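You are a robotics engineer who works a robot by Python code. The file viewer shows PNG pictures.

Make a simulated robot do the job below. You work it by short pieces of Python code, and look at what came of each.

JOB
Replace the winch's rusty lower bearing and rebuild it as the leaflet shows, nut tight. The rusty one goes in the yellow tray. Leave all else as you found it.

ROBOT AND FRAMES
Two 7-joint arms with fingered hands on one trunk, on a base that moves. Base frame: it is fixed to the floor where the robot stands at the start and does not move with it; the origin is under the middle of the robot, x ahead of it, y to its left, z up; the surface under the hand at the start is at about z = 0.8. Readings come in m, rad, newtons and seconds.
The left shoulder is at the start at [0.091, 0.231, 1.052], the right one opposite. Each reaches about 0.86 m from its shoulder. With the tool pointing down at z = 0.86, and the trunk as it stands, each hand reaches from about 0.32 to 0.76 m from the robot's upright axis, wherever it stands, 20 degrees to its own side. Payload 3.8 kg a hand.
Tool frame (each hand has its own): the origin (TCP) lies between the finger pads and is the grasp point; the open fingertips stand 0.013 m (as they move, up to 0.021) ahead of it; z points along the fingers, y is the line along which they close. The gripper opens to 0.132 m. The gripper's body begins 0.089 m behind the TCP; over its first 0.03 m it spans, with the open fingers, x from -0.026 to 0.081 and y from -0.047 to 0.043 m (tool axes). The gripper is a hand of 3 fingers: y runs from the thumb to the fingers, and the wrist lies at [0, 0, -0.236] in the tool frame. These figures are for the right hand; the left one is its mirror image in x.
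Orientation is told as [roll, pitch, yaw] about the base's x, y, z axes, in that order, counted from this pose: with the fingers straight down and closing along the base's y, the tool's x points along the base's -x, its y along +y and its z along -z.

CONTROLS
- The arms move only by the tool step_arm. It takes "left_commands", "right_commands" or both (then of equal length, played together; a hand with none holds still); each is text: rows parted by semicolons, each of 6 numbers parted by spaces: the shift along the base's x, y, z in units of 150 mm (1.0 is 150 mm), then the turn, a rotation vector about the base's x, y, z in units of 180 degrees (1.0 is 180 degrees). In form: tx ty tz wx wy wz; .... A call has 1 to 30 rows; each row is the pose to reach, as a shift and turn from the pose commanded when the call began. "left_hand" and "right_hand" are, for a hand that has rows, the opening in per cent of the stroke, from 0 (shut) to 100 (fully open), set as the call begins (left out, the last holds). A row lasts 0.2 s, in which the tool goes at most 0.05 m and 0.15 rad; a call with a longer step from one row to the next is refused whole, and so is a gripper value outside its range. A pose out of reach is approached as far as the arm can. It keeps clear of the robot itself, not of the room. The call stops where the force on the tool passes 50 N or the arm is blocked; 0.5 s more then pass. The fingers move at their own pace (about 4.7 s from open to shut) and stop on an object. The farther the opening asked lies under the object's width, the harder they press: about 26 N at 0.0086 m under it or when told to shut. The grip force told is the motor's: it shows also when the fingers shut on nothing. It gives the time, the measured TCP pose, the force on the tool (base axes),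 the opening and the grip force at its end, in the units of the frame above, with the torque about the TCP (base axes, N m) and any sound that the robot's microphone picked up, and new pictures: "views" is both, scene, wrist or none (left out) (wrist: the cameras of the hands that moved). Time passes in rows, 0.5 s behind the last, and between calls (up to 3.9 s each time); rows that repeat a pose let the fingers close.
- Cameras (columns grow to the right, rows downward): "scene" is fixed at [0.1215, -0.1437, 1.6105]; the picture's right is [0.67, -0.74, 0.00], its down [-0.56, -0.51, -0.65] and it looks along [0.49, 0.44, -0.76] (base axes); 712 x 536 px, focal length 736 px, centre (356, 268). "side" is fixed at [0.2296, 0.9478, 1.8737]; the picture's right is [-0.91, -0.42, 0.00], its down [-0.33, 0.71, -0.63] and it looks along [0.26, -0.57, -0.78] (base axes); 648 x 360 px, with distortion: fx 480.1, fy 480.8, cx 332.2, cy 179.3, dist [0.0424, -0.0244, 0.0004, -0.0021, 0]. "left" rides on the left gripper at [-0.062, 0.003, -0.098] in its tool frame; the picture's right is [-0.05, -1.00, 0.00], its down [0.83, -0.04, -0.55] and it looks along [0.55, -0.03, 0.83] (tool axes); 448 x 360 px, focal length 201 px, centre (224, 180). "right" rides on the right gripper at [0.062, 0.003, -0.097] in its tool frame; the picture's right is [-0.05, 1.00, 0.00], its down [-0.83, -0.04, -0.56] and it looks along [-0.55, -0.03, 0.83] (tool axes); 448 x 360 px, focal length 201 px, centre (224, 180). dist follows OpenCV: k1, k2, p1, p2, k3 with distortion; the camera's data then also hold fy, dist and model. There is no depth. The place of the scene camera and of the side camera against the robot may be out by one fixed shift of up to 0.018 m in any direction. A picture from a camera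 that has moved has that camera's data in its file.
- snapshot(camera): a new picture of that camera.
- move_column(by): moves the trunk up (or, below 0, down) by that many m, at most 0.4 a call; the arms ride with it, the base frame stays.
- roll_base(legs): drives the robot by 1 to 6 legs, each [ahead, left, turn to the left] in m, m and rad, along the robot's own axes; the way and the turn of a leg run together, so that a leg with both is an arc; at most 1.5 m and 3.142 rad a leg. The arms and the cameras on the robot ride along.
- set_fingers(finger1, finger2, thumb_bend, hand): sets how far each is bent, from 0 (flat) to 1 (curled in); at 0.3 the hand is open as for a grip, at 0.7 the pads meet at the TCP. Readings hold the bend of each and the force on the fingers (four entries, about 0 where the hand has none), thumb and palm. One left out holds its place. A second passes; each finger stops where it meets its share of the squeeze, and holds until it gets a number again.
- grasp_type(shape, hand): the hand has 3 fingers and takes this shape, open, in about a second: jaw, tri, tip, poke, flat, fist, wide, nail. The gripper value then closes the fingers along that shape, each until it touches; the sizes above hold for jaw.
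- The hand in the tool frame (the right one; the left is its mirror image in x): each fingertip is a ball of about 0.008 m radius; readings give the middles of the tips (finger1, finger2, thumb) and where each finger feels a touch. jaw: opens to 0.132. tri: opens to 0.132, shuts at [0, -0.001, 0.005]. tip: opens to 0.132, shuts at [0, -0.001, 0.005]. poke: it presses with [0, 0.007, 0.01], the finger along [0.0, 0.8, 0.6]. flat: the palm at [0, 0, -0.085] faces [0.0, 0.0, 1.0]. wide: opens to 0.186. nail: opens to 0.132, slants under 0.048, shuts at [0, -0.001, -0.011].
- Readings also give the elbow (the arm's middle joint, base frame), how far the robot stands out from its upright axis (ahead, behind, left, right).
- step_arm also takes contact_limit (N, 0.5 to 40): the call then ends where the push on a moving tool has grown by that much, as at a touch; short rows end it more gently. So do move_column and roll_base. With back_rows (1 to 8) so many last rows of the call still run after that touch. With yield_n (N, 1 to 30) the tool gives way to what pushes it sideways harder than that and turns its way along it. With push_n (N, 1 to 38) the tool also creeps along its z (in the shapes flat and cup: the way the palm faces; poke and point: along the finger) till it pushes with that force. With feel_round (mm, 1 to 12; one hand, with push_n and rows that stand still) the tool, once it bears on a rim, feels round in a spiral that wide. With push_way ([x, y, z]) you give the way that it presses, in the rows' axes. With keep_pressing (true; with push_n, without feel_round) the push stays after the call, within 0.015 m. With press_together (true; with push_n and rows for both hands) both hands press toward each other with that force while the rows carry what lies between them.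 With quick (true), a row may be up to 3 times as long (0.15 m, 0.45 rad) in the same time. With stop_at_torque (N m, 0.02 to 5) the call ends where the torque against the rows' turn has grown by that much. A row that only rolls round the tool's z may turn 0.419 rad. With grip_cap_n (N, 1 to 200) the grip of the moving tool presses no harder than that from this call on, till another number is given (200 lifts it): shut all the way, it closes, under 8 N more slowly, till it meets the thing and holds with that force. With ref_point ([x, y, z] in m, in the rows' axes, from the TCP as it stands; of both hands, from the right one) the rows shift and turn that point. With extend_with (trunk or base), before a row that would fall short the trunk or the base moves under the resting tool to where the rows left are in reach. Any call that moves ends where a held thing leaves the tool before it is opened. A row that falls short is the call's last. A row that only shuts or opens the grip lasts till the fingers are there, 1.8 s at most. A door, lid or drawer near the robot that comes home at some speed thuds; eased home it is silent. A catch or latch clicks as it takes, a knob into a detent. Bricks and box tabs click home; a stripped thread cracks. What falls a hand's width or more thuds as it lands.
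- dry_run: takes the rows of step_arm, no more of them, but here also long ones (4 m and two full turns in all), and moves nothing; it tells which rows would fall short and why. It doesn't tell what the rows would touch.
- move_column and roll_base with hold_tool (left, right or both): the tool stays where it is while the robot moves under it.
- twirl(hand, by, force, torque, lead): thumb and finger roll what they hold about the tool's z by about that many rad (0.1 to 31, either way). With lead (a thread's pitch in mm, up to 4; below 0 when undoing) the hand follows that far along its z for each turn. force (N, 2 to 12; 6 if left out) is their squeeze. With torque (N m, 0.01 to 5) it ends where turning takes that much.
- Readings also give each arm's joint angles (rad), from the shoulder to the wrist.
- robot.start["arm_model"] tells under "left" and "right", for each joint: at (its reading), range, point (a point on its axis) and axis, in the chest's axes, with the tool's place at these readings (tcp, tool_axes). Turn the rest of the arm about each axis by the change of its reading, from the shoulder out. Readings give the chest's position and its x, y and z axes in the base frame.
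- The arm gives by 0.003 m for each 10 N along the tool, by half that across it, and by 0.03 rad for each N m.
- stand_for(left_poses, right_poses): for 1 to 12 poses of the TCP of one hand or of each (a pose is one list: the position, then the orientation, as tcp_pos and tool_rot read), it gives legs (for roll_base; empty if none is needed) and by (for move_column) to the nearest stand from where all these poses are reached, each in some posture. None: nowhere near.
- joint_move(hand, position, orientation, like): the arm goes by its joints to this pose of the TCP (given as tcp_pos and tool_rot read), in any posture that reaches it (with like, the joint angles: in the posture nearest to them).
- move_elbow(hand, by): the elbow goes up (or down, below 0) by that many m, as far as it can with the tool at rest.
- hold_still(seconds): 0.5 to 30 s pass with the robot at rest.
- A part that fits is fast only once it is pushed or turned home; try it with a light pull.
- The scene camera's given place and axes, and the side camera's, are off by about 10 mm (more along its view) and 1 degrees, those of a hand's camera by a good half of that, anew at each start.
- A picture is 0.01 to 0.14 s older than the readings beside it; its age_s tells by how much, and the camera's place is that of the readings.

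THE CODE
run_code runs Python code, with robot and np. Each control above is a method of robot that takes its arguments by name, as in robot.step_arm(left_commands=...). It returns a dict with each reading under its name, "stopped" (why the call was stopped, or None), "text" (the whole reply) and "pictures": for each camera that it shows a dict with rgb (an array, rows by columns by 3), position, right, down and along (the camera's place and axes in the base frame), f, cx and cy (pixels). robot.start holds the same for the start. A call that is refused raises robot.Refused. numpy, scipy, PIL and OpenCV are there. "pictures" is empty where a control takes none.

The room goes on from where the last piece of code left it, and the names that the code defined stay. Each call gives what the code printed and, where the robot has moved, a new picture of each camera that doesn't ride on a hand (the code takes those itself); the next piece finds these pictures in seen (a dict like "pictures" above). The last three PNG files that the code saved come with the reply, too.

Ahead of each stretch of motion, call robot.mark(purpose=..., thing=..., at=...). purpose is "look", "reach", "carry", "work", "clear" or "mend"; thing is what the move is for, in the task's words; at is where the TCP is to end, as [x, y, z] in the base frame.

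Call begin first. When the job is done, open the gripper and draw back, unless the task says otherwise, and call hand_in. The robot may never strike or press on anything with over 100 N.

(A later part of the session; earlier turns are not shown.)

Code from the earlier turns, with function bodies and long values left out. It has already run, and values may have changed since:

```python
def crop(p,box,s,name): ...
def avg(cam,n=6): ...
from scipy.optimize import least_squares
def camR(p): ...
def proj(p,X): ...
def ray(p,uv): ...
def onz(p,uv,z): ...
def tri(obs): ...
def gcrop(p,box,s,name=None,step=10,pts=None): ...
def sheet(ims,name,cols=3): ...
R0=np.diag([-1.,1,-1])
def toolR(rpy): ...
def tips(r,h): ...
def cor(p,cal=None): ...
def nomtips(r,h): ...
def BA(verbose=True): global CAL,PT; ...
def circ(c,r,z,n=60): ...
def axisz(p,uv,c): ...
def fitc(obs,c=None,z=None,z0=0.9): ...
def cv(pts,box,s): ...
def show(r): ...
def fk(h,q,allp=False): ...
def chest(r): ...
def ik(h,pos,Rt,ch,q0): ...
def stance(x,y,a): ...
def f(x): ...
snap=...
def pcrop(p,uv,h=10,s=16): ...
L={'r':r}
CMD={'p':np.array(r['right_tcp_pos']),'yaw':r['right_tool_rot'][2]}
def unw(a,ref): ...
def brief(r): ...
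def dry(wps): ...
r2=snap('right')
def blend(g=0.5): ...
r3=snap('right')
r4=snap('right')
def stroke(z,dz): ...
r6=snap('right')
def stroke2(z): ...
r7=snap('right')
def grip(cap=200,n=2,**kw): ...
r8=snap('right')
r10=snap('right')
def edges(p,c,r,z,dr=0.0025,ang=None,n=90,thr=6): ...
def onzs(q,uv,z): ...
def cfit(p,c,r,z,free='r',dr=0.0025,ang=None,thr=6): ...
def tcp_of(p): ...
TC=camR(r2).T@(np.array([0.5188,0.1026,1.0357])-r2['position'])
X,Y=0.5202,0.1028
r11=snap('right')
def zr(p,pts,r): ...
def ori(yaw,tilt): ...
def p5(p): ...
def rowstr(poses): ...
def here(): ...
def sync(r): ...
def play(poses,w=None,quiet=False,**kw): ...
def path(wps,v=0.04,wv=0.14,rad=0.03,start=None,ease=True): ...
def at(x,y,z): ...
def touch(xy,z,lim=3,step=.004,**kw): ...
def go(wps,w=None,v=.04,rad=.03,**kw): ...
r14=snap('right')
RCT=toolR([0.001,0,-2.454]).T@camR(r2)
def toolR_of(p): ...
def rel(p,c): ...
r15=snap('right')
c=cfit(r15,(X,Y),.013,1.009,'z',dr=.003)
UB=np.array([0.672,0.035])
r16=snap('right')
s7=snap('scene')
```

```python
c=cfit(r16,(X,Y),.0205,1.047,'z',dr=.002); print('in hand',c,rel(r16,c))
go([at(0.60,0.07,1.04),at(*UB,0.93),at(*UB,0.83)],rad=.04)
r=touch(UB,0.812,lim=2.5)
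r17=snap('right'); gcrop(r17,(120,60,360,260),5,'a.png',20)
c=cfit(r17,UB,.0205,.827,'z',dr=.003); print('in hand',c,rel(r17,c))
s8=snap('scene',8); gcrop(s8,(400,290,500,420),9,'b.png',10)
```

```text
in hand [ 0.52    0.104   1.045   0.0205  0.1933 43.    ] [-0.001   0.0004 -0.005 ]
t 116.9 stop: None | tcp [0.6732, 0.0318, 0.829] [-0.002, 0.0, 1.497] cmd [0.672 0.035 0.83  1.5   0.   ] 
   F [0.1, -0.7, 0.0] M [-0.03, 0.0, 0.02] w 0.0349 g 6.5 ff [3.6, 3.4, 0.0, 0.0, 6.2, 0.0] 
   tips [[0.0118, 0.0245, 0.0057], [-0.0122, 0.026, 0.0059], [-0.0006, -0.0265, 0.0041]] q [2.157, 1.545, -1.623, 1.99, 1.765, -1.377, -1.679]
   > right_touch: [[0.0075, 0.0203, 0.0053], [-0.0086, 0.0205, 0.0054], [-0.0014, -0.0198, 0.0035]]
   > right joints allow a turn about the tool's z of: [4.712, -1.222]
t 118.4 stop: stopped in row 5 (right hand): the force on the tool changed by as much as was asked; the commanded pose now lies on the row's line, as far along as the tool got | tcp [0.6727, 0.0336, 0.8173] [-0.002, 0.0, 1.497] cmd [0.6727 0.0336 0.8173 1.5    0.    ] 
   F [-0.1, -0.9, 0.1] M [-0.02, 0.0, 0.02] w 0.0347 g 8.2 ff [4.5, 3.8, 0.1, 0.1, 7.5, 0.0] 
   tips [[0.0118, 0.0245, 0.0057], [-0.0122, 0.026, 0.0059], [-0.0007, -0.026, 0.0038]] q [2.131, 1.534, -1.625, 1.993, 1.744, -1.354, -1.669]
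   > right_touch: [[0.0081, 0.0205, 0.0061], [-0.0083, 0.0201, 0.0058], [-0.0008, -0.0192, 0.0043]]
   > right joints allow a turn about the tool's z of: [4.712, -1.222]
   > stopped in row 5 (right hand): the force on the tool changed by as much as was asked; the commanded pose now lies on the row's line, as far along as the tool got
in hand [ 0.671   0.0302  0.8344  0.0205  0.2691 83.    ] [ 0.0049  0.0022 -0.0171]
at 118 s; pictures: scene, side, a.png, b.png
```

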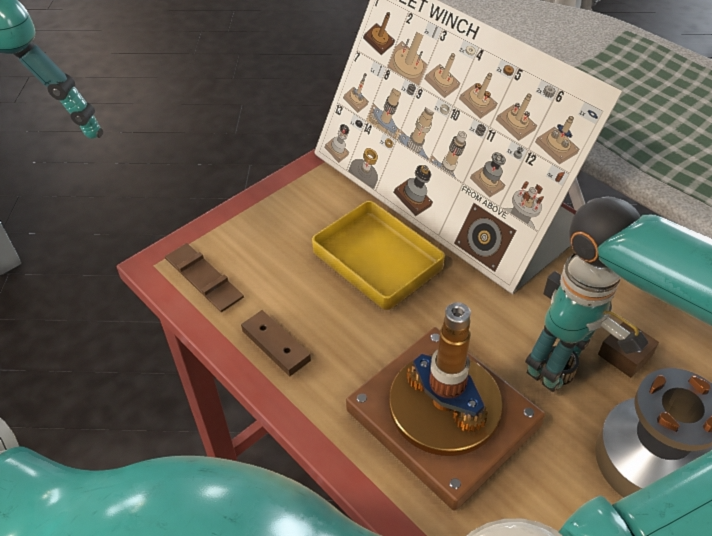

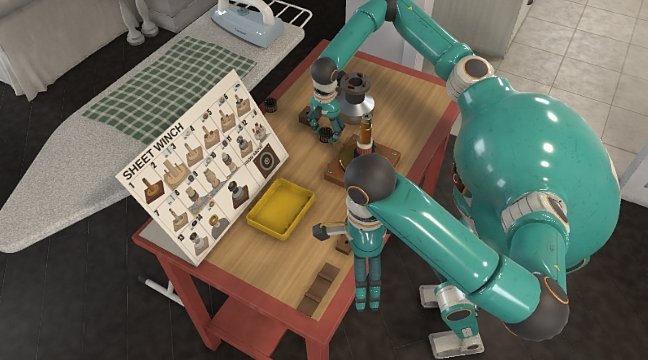

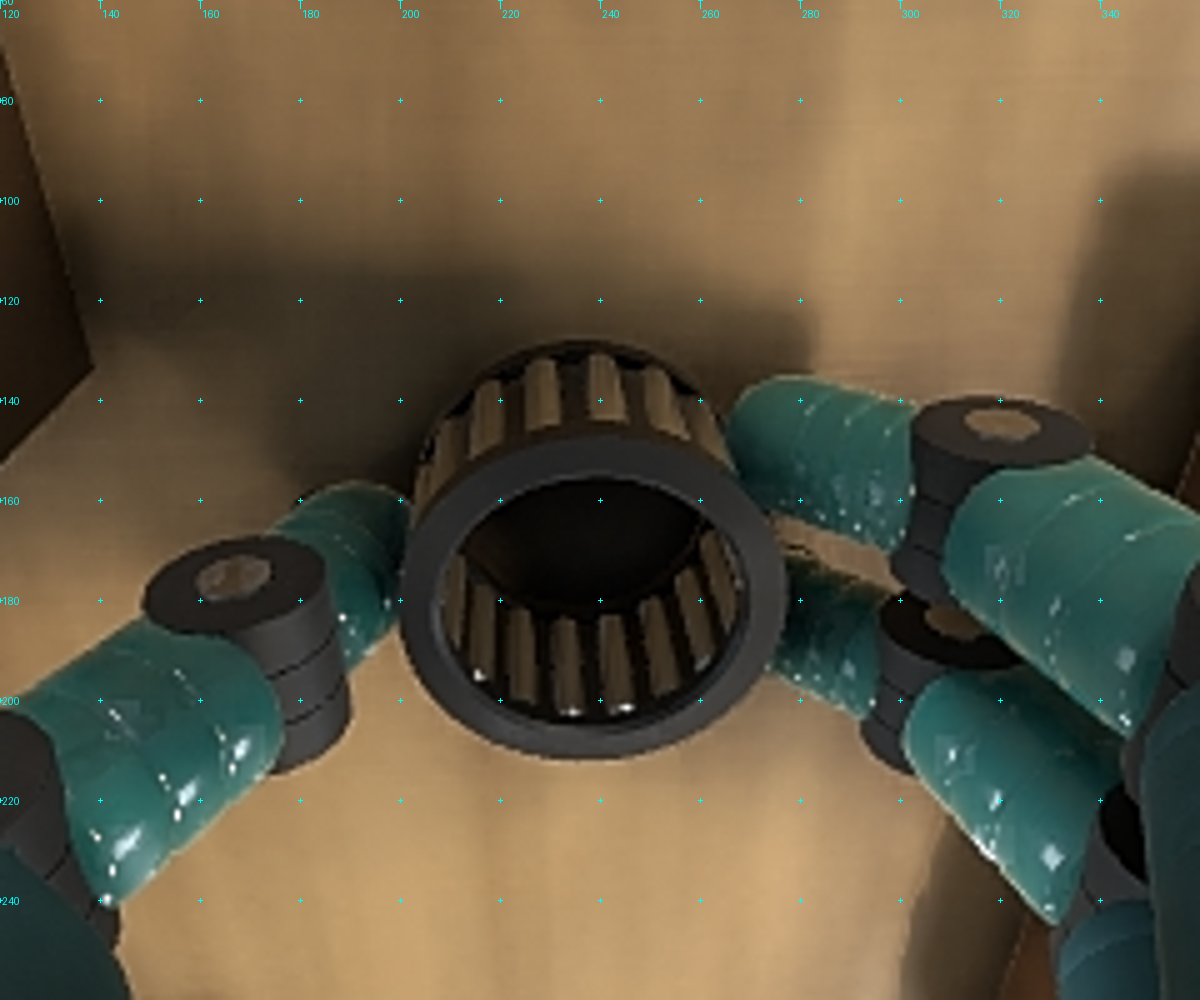

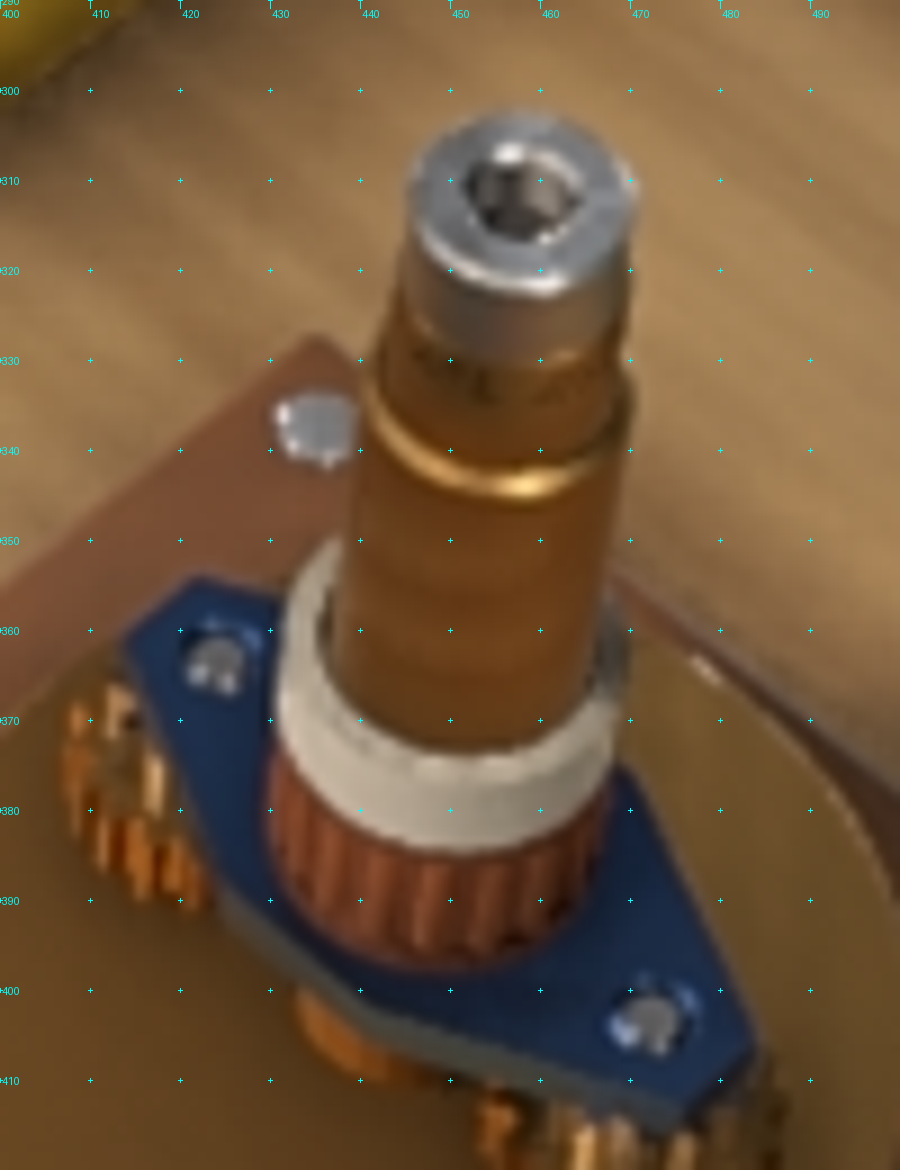

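```python
def gp(x,y,z,yaw,tilt):
    zt=ori(yaw,tilt).as_matrix()@np.array([0,0,-1.]); return np.array([*(np.array([x,y,z])-0.0047*zt),yaw,tilt])
T30=np.radians(30); YS=1.8
ps=path([at(*CMD['p'][:2],0.88),gp(0.60,0.03,0.98,1.7,0.35),gp(0.535,0.045,0.96,YS,T30),gp(X,Y,0.94,YS,T30)],rad=.03,v=.03)
print(robot.dry_run(right_commands=rowstr(ps+[gp(X,Y,0.89,YS,T30),gp(X,Y,1.04,YS,T30)]))['text'])
ch=chest(L['r']); q=np.array(L['r']['right_joint angles'])
for p in ps:
    Rm=ori(p[3],p[4]).as_matrix()@R0; q,e=ik('right',p[:3],Rm,ch,q); print(p,'cam corner',p[:3]+Rm@[.081,0,-.085],np.round(q,2),round(e,4))
```

```text
every row is in reach
right fingertips at the last pose, as now bent (base frame): [[0.497, 0.088, 1.034], [0.491, 0.109, 1.045], [0.544, 0.109, 1.041]]
[0.6727 0.0336 0.8313 1.5    0.    ] cam corner [ 0.667  -0.0472  0.9163] [ 2.15  1.55 -1.61  1.99  1.77 -1.38 -1.68] 0.0
[0.6722 0.0336 0.8592 1.5013 0.0022] cam corner [ 0.6666 -0.0474  0.944 ] [ 2.2   1.56 -1.59  1.98  1.81 -1.45 -1.69] 0.0
[0.6657 0.0331 0.8862 1.5194 0.0339] cam corner [ 0.6614 -0.0506  0.9684] [ 2.24  1.59 -1.55  2.    1.86 -1.48 -1.71] 0.0
[0.6517 0.0321 0.9103 1.558  0.1014] cam corner [ 0.6505 -0.0571  0.9866] [ 2.28  1.66 -1.52  2.05  1.91 -1.47 -1.75] 0.0
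[0.6358 0.031  0.9332 1.6019 0.1783] cam corner [ 0.6387 -0.0638  1.0025] [ 2.31  1.73 -1.48  2.1   1.97 -1.45 -1.79] 0.0
[0.6199 0.0298 0.9561 1.6458 0.2551] cam corner [ 0.6273 -0.0697  1.0179] [ 2.34  1.79 -1.44  2.13  2.04 -1.44 -1.84] 0.0
[0.5999 0.03   0.975  1.694  0.3394] cam corner [ 0.6128 -0.0739  1.0281] [ 2.37  1.86 -1.42  2.17  2.12 -1.41 -1.89] 0.0
[0.573  0.0344 0.9758 1.7421 0.423 ] cam corner [ 0.5915 -0.0727  1.02  ] [ 2.37  1.92 -1.41  2.26  2.18 -1.33 -1.93] 0.0
[0.5479 0.0427 0.9672 1.7797 0.4884] cam corner [ 0.571  -0.0663  1.0042] [ 2.16  1.97 -1.22  2.34  2.22 -1.22 -1.96] 0.0
[0.5312 0.0623 0.9575 1.7988 0.5216] cam corner [ 0.5567 -0.0474  0.9908] [ 1.47  1.94 -0.52  2.37  2.24 -1.13 -1.92] 0.0
[0.524  0.0877 0.9485 1.8    0.5236] cam corner [ 0.5496 -0.022   0.9816] [ 1.28  1.64 -0.22  2.37  2.04 -1.32 -1.67] 0.0
[0.5207 0.1005 0.9441 1.8    0.5236] cam corner [ 0.5463 -0.0092  0.9772] [ 1.28  1.43 -0.15  2.38  1.93 -1.48 -1.55] 0.0
at 118 s; pictures: scene, side
```

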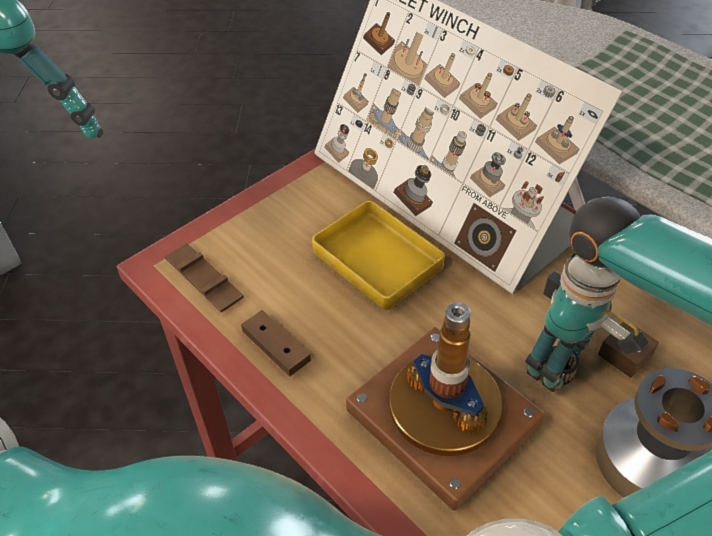

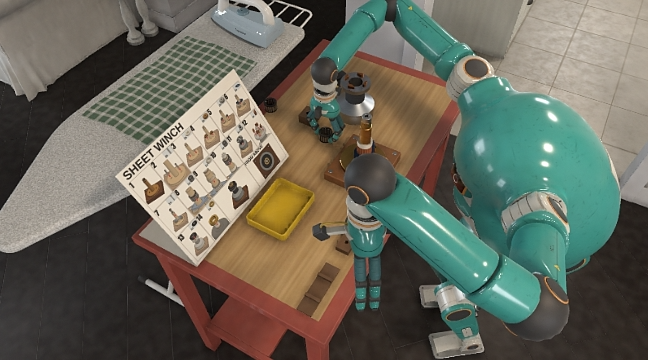

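```python
YS=2.2
robot.mark(purpose='clear',thing='upper bearing',at=[*UB,0.88])
play([here()],w=0.060); blend(.6); UBPOSE=here().copy(); pub=snap('right')
robot.mark(purpose='reach',thing='spacer',at=list(gp(X,Y,0.9165,YS,T30)[:3]))
u=np.array([np.cos(YS),np.sin(YS)])
go([at(*CMD['p'][:2],0.90),gp(*(np.array([X,Y])-0.065*u),0.96,YS,T30),gp(X,Y,0.94,YS,T30)],w=0.066,v=.03,rad=.025)
r18=snap('right'); gcrop(r18,(100,80,380,360),4,'a.png',20); s9=snap('scene'); gcrop(s9,(380,240,580,440),5,'b.png',20)
gcrop(pub,(120,60,360,260),3,'c.png',20); print(tcp_of(r18))
```

```text
t 119.6 stop: None | tcp [0.6728, 0.0338, 0.8174] [-0.002, 0.0, 1.497] cmd [0.6727 0.0336 0.8173 1.5    0.    ] 
   F [0.2, -0.6, 0.3] M [0.02, -0.01, -0.01] w 0.0592 g 0.1 ff [0.0, 0.0, 0.0, 0.0, 0.0, 0.0] 
   tips [[0.0111, 0.0374, 0.0046], [-0.0121, 0.0379, 0.0053], [0.0002, -0.0388, 0.0042]] q [2.131, 1.534, -1.625, 1.993, 1.744, -1.353, -1.669]
   > right_mean force: [0.06, -0.42, -0.36]
   > right joints allow a turn about the tool's z of: [4.712, -1.222]
t 122.4 stop: None | tcp [0.5198, 0.1002, 0.9441] [0.0, -0.522, 2.196] cmd [0.5216 0.1009 0.9441 2.2    0.5236] 
   F [-0.2, 1.0, -0.4] M [0.01, 0.03, -0.01] w 0.0651 g 0.1 ff [0.0, 0.0, 0.0, 0.1, 0.0, 0.0] 
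   tips [[0.0118, 0.0409, 0.0044], [-0.0122, 0.0414, 0.005], [0.0006, -0.0418, 0.0044]] q [2.251, 1.707, -1.412, 2.262, 2.264, -1.162, -2.271]
   > right joints allow a turn about the tool's z of: [5.411, -0.698]
[0.5205 0.1017 0.944 ]
at 122 s; pictures: scene, side, a.png, b.png, c.png
```

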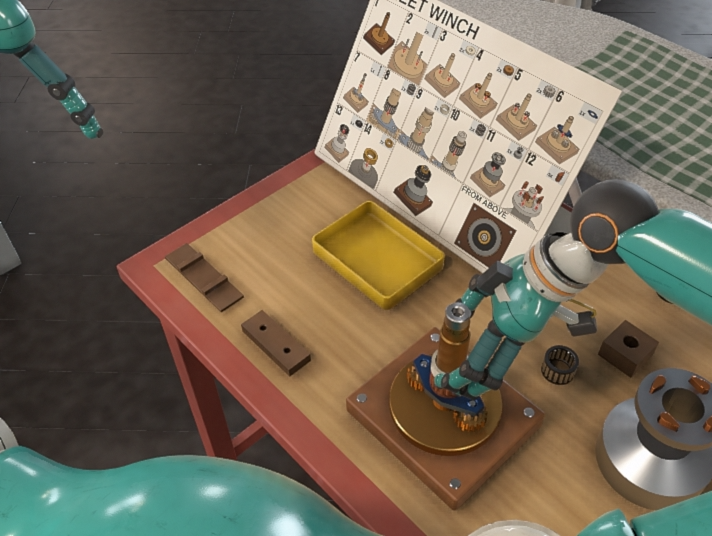

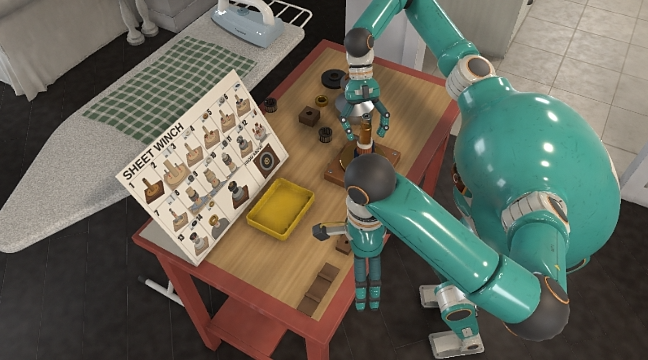

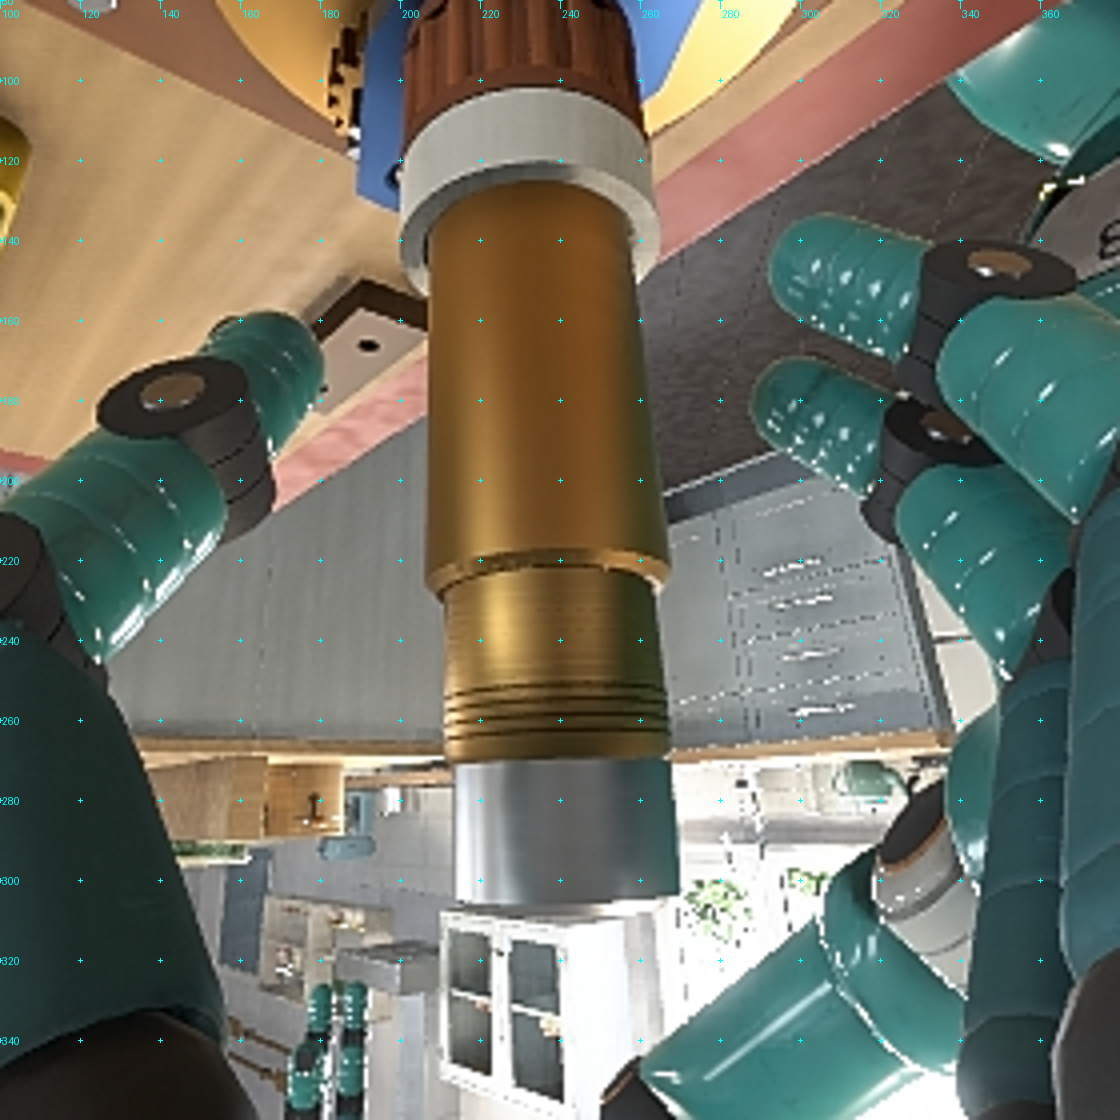

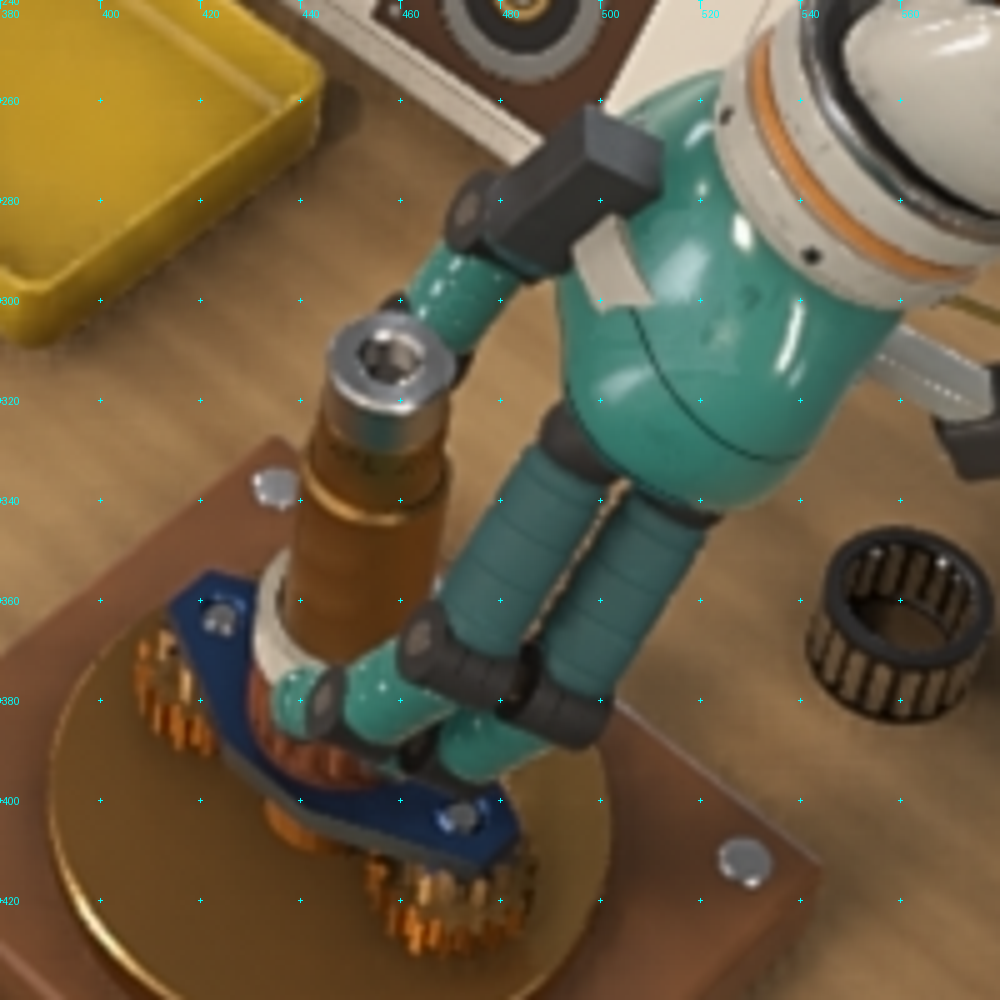

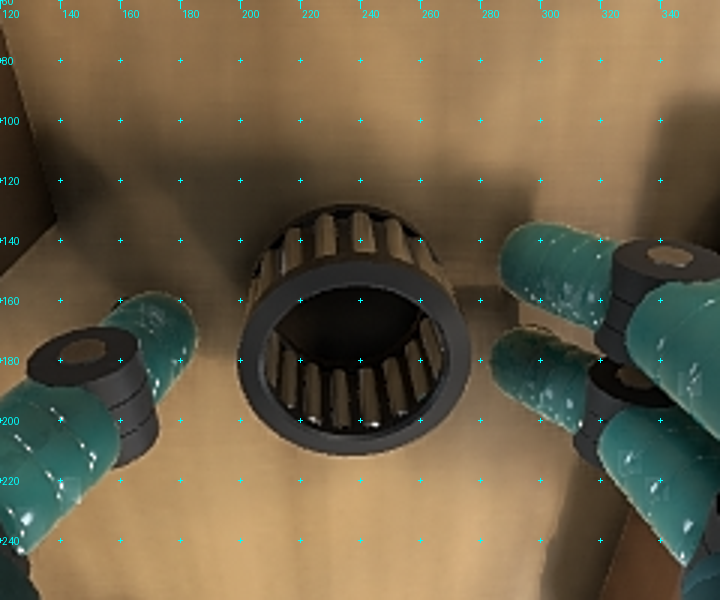

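```python
bb=(100,80)
def postfit(p,sil,c0=None):
    q=cor(p)
    def f(x):
        o=[]
        for r,us in sil:
            for uv in us:
                a,d=ray(q,uv); n=np.array([-d[1],d[0]])/np.linalg.norm(d[:2]); o.append(abs((x-a[:2])@n)-r)
        return np.array(o)*1000
    s=least_squares(f,[X,Y] if c0 is None else c0,x_scale=.001); return s.x,s.fun
sil=[(.016,cv([(428,300),(427,450),(426,570),(641,300),(657,450),(670,570)],bb,4)),(.013,cv([(454,800),(456,880),(674,800),(678,880)],bb,4))]
c,res=postfit(r18,sil); print(c,res)
def zfront(p,uv,c,r):
    o,d=ray(cor(p),uv); oc=o[:2]-np.array(c[:2]); a=d[:2]@d[:2]; b=oc@d[:2]; t=(-b-np.sqrt(b*b-a*(oc@oc-r*r)))/a; return round(float((o+t*d)[2]),4)
for cc in (c,(X,Y)):
  print([ (n,zfront(r18,cv([uv],bb,4)[0],cc,r)) for n,uv,r in [('sp bottom',(530,88),.02),('sp top',(530,160),.02),('shoulder',(548,548),.016),('thread top',(560,758),.014),('top',(565,908),.012)]])
print(cfit(r18,(X,Y),.02,.906,'z',ang=[(-75,75)]), cfit(r18,(X,Y),.02,.906,'r',ang=[(-75,75)]))
g=tcp_of(r18)+toolR_of(r18)@[0,0.0012,.0047]; print('grip centre',g)
gcrop(r18,(180,50,280,170),9,'a.png',10,np.vstack([proj(cor(r18),circ((X,Y),.02,z,90)) for z in (.88,.906,.921)]))
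```

```text
[0.5197 0.1015] [ 0.4162  0.2649  0.1882  0.4101  0.0247 -0.2126 -0.4196 -0.6232  0.0659 -0.4647]
[('sp bottom', 0.9071), ('sp top', 0.921), ('shoulder', 0.9753), ('thread top', 0.9972), ('top', 1.0107)]
[('sp bottom', 0.9062), ('sp top', 0.9203), ('shoulder', 0.9751), ('thread top', 0.9971), ('top', 1.0108)]
[ 0.5233  0.0968  0.9136  0.02    0.0842 37.    ] [ 0.5181  0.1037  0.906   0.0217  0.0803 36.    ]
grip centre [0.5181 0.1029 0.9399]
at 122 s; pictures: a.png
```

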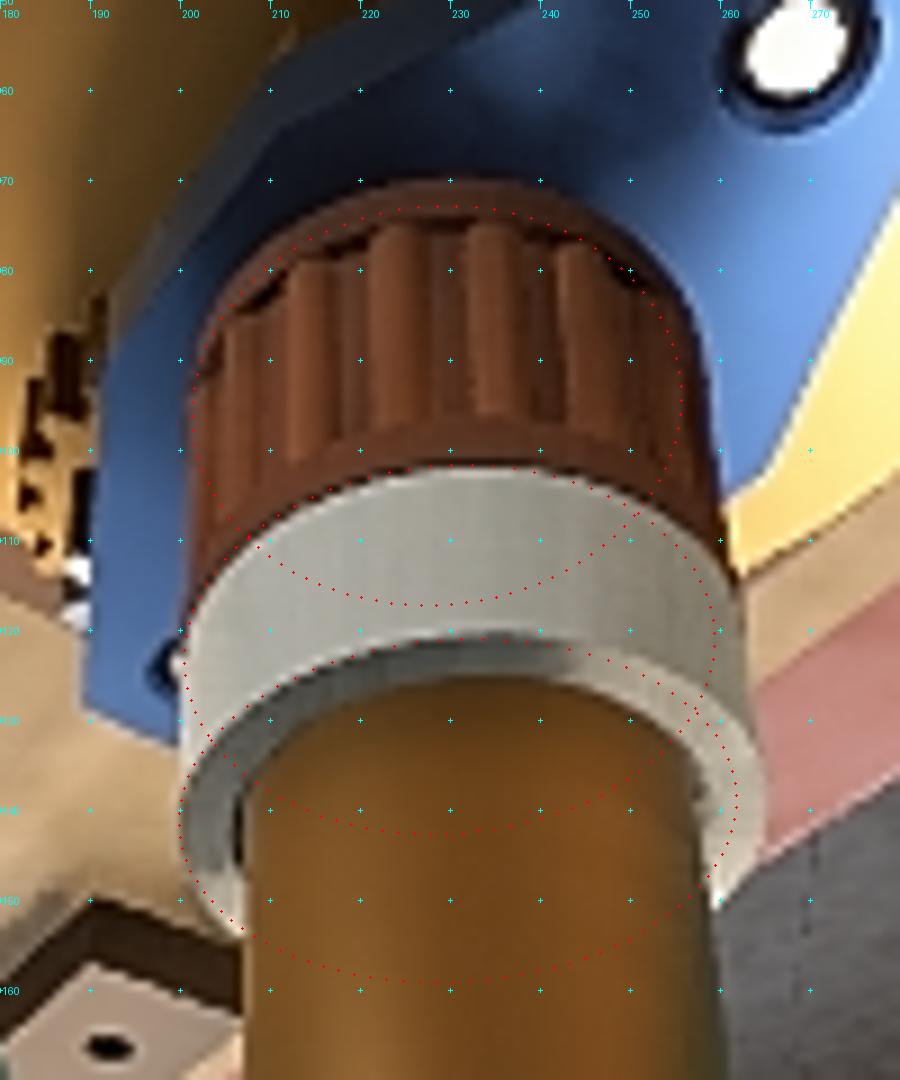

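```python
CMD['p']=gp(X-0.0014,Y+0.001,0.9399,YS,T30)[:3]
play(path([gp(X,Y,0.9163,YS,T30)],v=.012),w=0.052)
r19=snap('right')
print([ (n,zfront(r19,uv,(X,Y),r)) for n,uv,r in []], tcp_of(r19)+toolR_of(r19)@[0,0.0012,.0047])
print(cfit(r19,(X,Y),.021,.9065,'n',ang=[(-75,75)]))
gcrop(r19,(100,80,380,360),4,'a.png',20,np.vstack([proj(cor(r19),circ((X,Y),.021,z,90)) for z in (.878,.9065,.9205)])); s9=snap('scene'); gcrop(s9,(380,260,580,460),5,'b.png',20)
```

```text
t 123.5 stop: None | tcp [0.5214, 0.1002, 0.9219] [0.0, -0.524, 2.193] cmd [0.5216 0.1009 0.9204 2.2    0.5236] 
   F [-0.1, 0.3, -1.0] M [-0.01, -0.04, 0.05] w 0.0507 g 0.1 ff [0.0, 0.0, 0.0, 0.0, 0.0, 0.0] 
   tips [[0.0123, 0.0329, 0.0043], [-0.0125, 0.0332, 0.0044], [-0.0001, -0.0332, 0.0036]] q [2.196, 1.705, -1.431, 2.281, 2.218, -1.11, -2.292]
   > right joints allow a turn about the tool's z of: [5.411, -0.698]
[] [0.5201 0.1019 0.9161]
[ 0.5183  0.1021  0.9065  0.021   0.1478 35.    ]
at 123 s; pictures: scene, side, a.png, b.png
```

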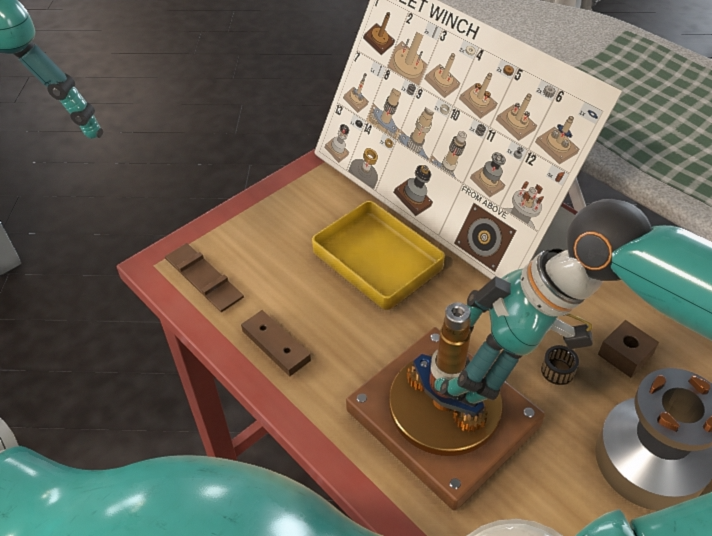

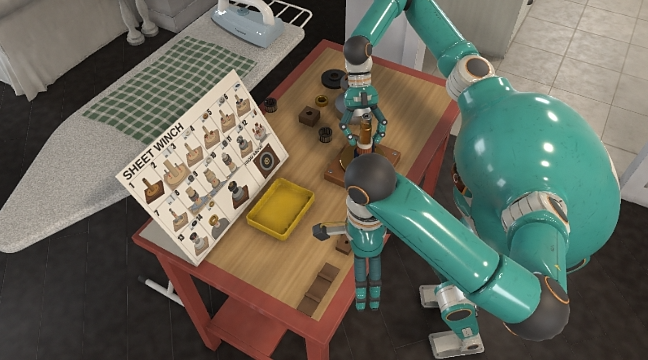

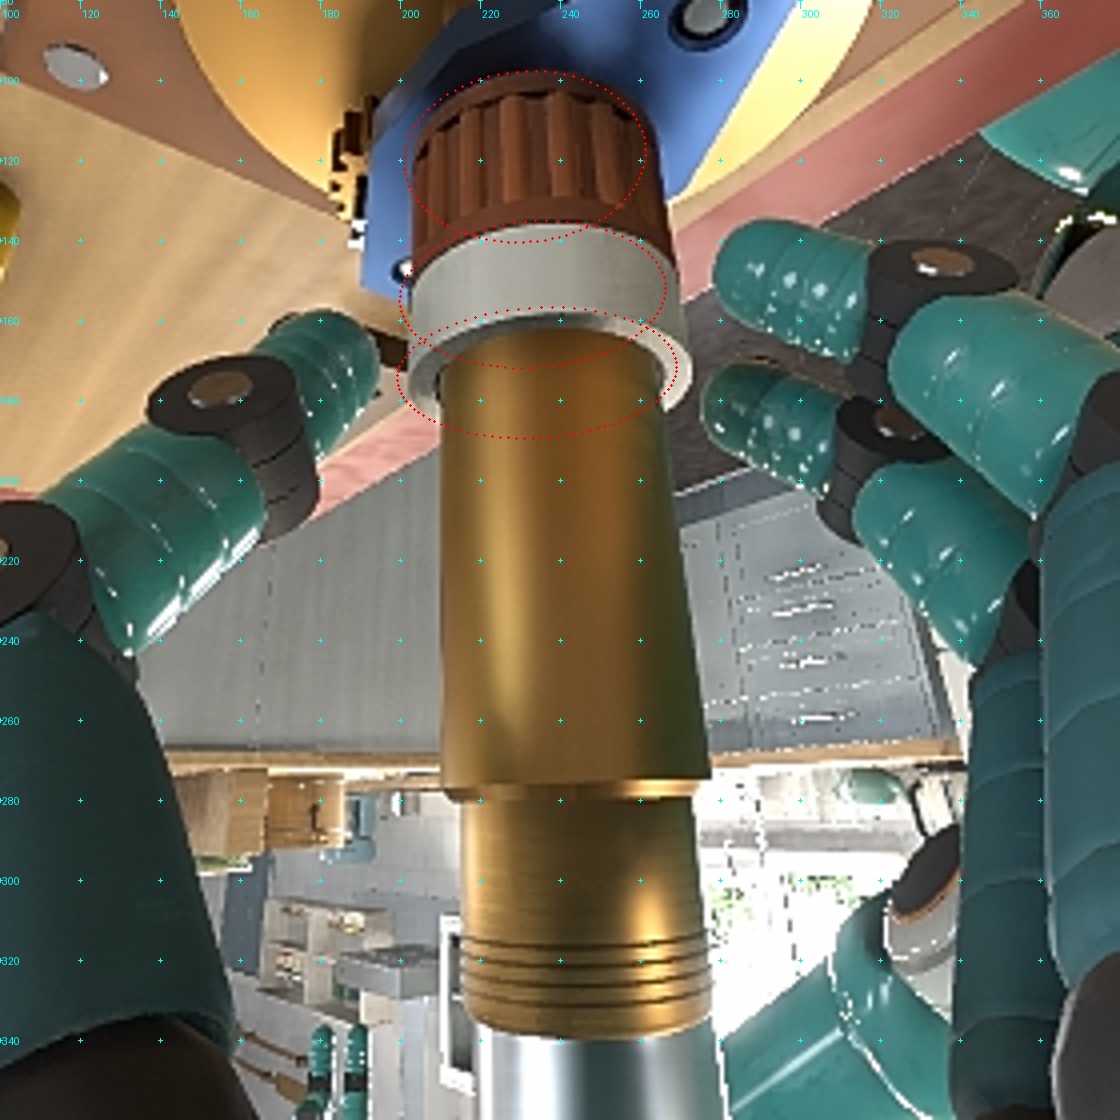

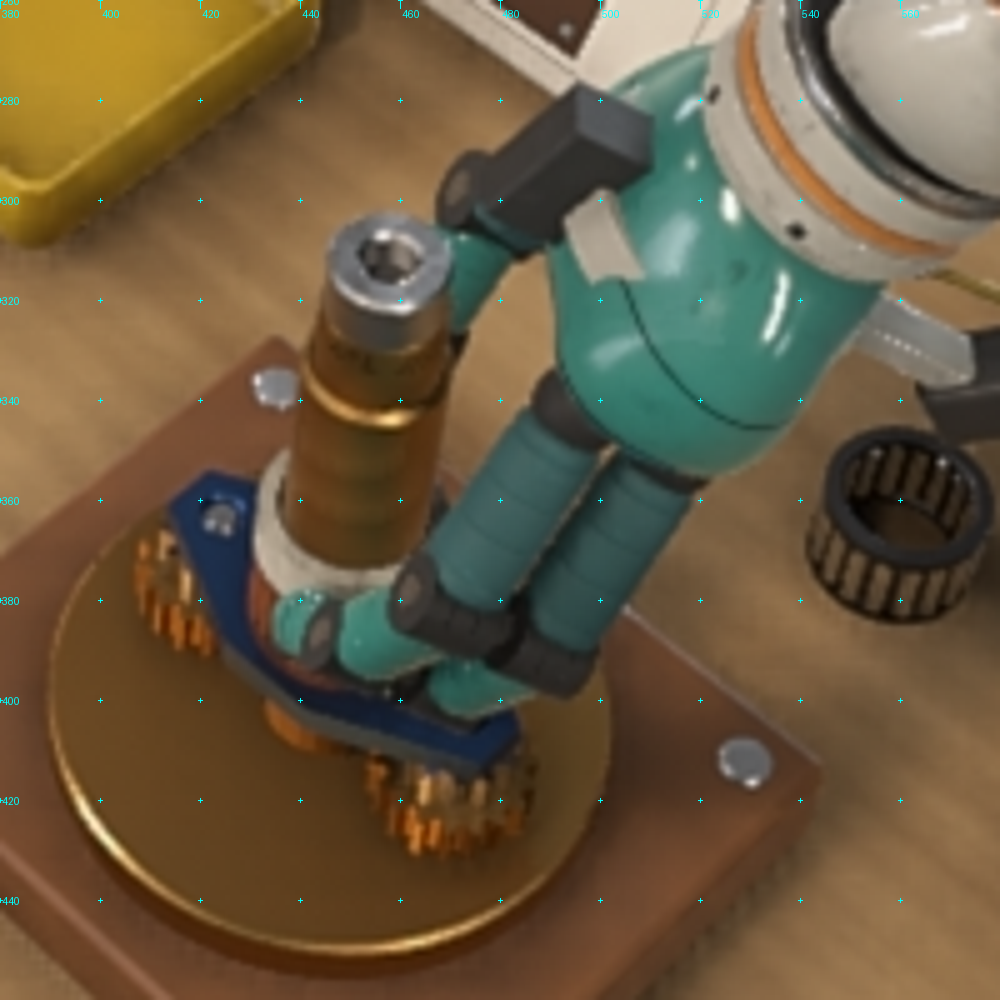

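```python
CMD['p']+=[0.0012,0,0]
h=gp(X,Y,0.9163,YS,T30)
r=play([h]*4,w=0,grip_cap_n=10)
if min(r['right_finger forces'][0],r['right_finger forces'][4])<1.5: r=play([h]*3)
assert r['right_finger forces'][4]>3
SP=np.array([0.675,0.112])
robot.mark(purpose='carry',thing='spacer',at=[*SP,0.815])
r=play(path([gp(X,Y,0.955,YS,T30)],v=.005,ease=False),contact_limit=6)
r20=snap('right'); gcrop(r20,(100,30,380,310),4,'a.png',20)
```

```text
t 124.8 stop: None | tcp [0.5217, 0.0988, 0.921] [-0.002, -0.524, 2.193] cmd [0.5216 0.1009 0.9204 2.2    0.5236] 
   F [0.2, -1.1, 0.7] M [-0.02, -0.03, 0.0] w 0.0355 g 9.6 ff [3.9, 4.0, 0.1, 0.0, 8.0, 0.0] 
   tips [[0.0124, 0.0238, 0.0054], [-0.012, 0.0252, 0.0052], [-0.0004, -0.027, 0.0042]] q [2.194, 1.709, -1.431, 2.285, 2.217, -1.108, -2.288]
   > right_mean force: [-0.09, -0.02, 0.39]
   > right_touch: [[0.0099, 0.0192, 0.0067], [-0.0084, 0.0197, 0.0045], [-0.0009, -0.0191, 0.0043]]
   > right joints allow a turn about the tool's z of: [5.411, -0.698]
t 126.7 stop: None | tcp [0.5218, 0.1013, 0.96] [0.0, -0.522, 2.2] cmd [0.5216 0.1009 0.9591 2.2    0.5236] 
   F [2.9, -3.5, -1.1] M [-0.04, -0.03, -0.02] w 0.0352 g 10.0 ff [4.8, 4.1, 0.0, 0.0, 9.5, 0.0] 
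   tips [[0.0124, 0.0238, 0.0054], [-0.012, 0.0252, 0.0052], [-0.0004, -0.027, 0.0042]] q [2.25, 1.7, -1.361, 2.238, 2.29, -1.206, -2.262]
   > right_touch: [[0.0106, 0.019, 0.0053], [-0.0087, 0.0197, 0.0046], [-0.0012, -0.02, 0.004]]
   > right joints allow a turn about the tool's z of: [5.411, -0.698]
at 127 s; pictures: scene, side, a.png
```

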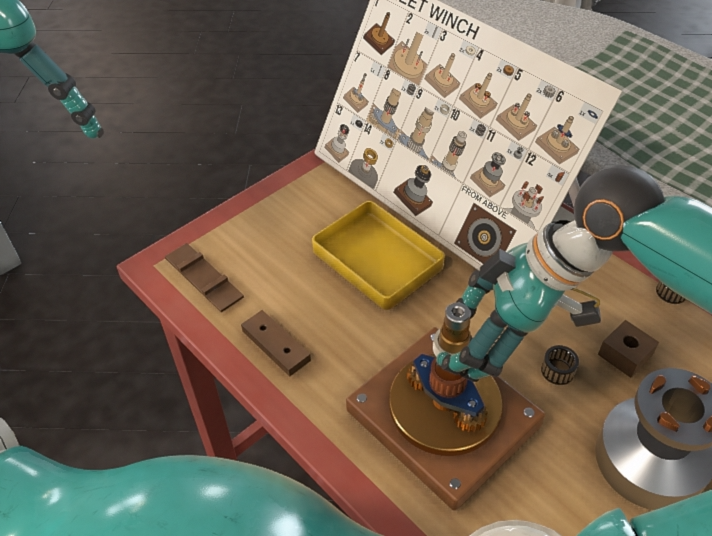

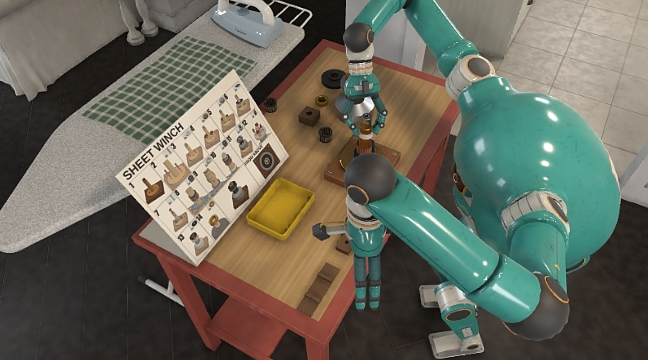

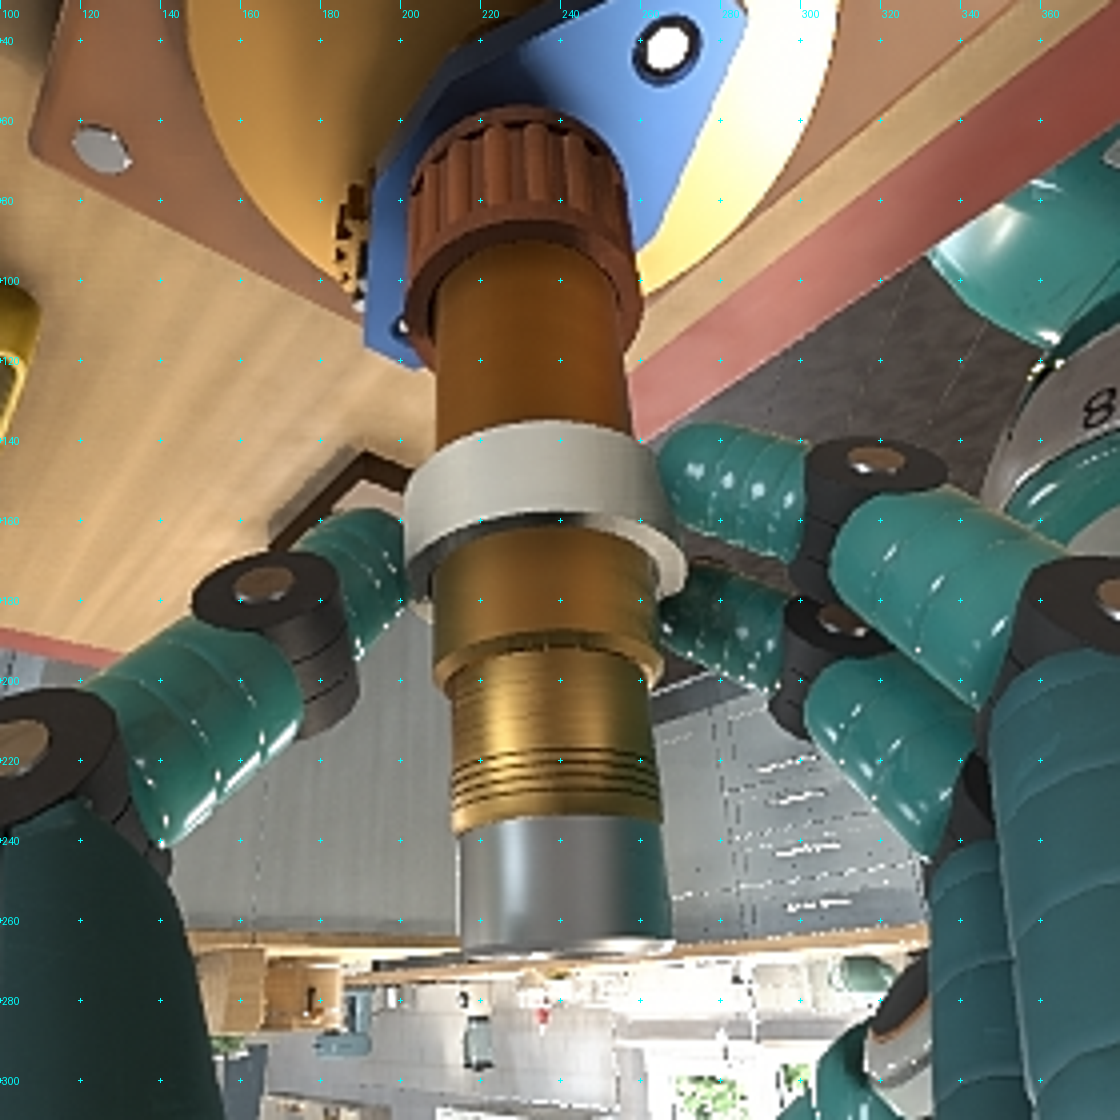

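```python
CMD['p']-=[0.0009,-0.0011,0]
r=play(path([gp(X,Y,0.962,YS,T30),gp(X,Y,1.033,YS,T30)],v=.005,ease=False,rad=.002),contact_limit=7)
assert not r['stopped']
r21=snap('right'); gcrop(r21,(100,30,380,250),3,'b.png',20)
SP=np.array([0.678,0.105])
go([gp(0.60,0.105,1.033,2.0,T30),gp(*SP,0.93,1.7,T30),gp(*SP,0.826,1.7,T30)],rad=.04)
r=touch(CMD['p'][:2],0.810,lim=2.5)
r22=snap('right'); gcrop(r22,(100,30,380,250),4,'a.png',20); gcrop(snap('scene'),(460,240,620,400),6,'c.png',20)
```

```text
t 130.3 stop: None | tcp [0.5207, 0.0986, 1.0381] [-0.002, -0.522, 2.202] cmd [0.5216 0.1009 1.0371 2.2    0.5236] 
   F [-0.1, 0.2, -0.2] M [-0.01, 0.0, -0.04] w 0.0352 g 9.6 ff [4.2, 4.8, 0.0, 0.1, 8.9, 0.0] 
   tips [[0.0124, 0.0238, 0.0054], [-0.012, 0.0252, 0.0052], [-0.0004, -0.027, 0.0042]] q [2.412, 1.665, -1.302, 2.098, 2.419, -1.395, -2.215]
   > right_touch: [[0.0102, 0.0194, 0.0064], [-0.0085, 0.02, 0.0038], [-0.001, -0.0198, 0.0035]]
   > right joints allow a turn about the tool's z of: [5.236, -0.873]
t 132.5 stop: None | tcp [0.6743, 0.1018, 0.8331] [0.001, -0.526, 1.703] cmd [0.6783 0.1027 0.8301 1.7    0.5236] 
   F [1.1, 0.3, -0.6] M [-0.02, 0.01, 0.0] w 0.0352 g 10.4 ff [4.2, 4.6, 0.0, 0.1, 8.8, 0.1] 
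   tips [[0.0124, 0.0238, 0.0054], [-0.012, 0.0252, 0.0052], [-0.0004, -0.027, 0.0042]] q [2.025, 1.651, -1.593, 1.979, 2.009, -0.862, -2.15]
   > right_touch: [[0.0097, 0.0194, 0.0061], [-0.0085, 0.02, 0.0043], [-0.0008, -0.0198, 0.0037]]
   > right joints allow a turn about the tool's z of: [5.236, -0.873]
t 134.1 stop: stopped in row 5 (right hand): the force on the tool changed by as much as was asked; the commanded pose now lies on the row's line, as far along as the tool got | tcp [0.6778, 0.1013, 0.8212] [0.001, -0.526, 1.701] cmd [0.6778 0.1013 0.8212 1.7    0.5236] 
   F [-0.6, -0.2, 0.2] M [0.01, 0.03, 0.0] w 0.0357 g 9.8 ff [4.9, 4.7, 0.1, 0.0, 8.9, 0.0] 
   tips [[0.0124, 0.0238, 0.0054], [-0.012, 0.0252, 0.0052], [-0.0004, -0.027, 0.0042]] q [1.995, 1.639, -1.597, 1.969, 1.997, -0.836, -2.162]
   > right_touch: [[0.0109, 0.0187, 0.0071], [-0.0085, 0.0197, 0.004], [-0.0008, -0.0198, 0.0049]]
   > right joints allow a turn about the tool's z of: [5.236, -0.873]
   > stopped in row 5 (right hand): the force on the tool changed by as much as was asked; the commanded pose now lies on the row's line, as far along as the tool got
at 134 s; pictures: scene, side, b.png, a.png, c.png
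```

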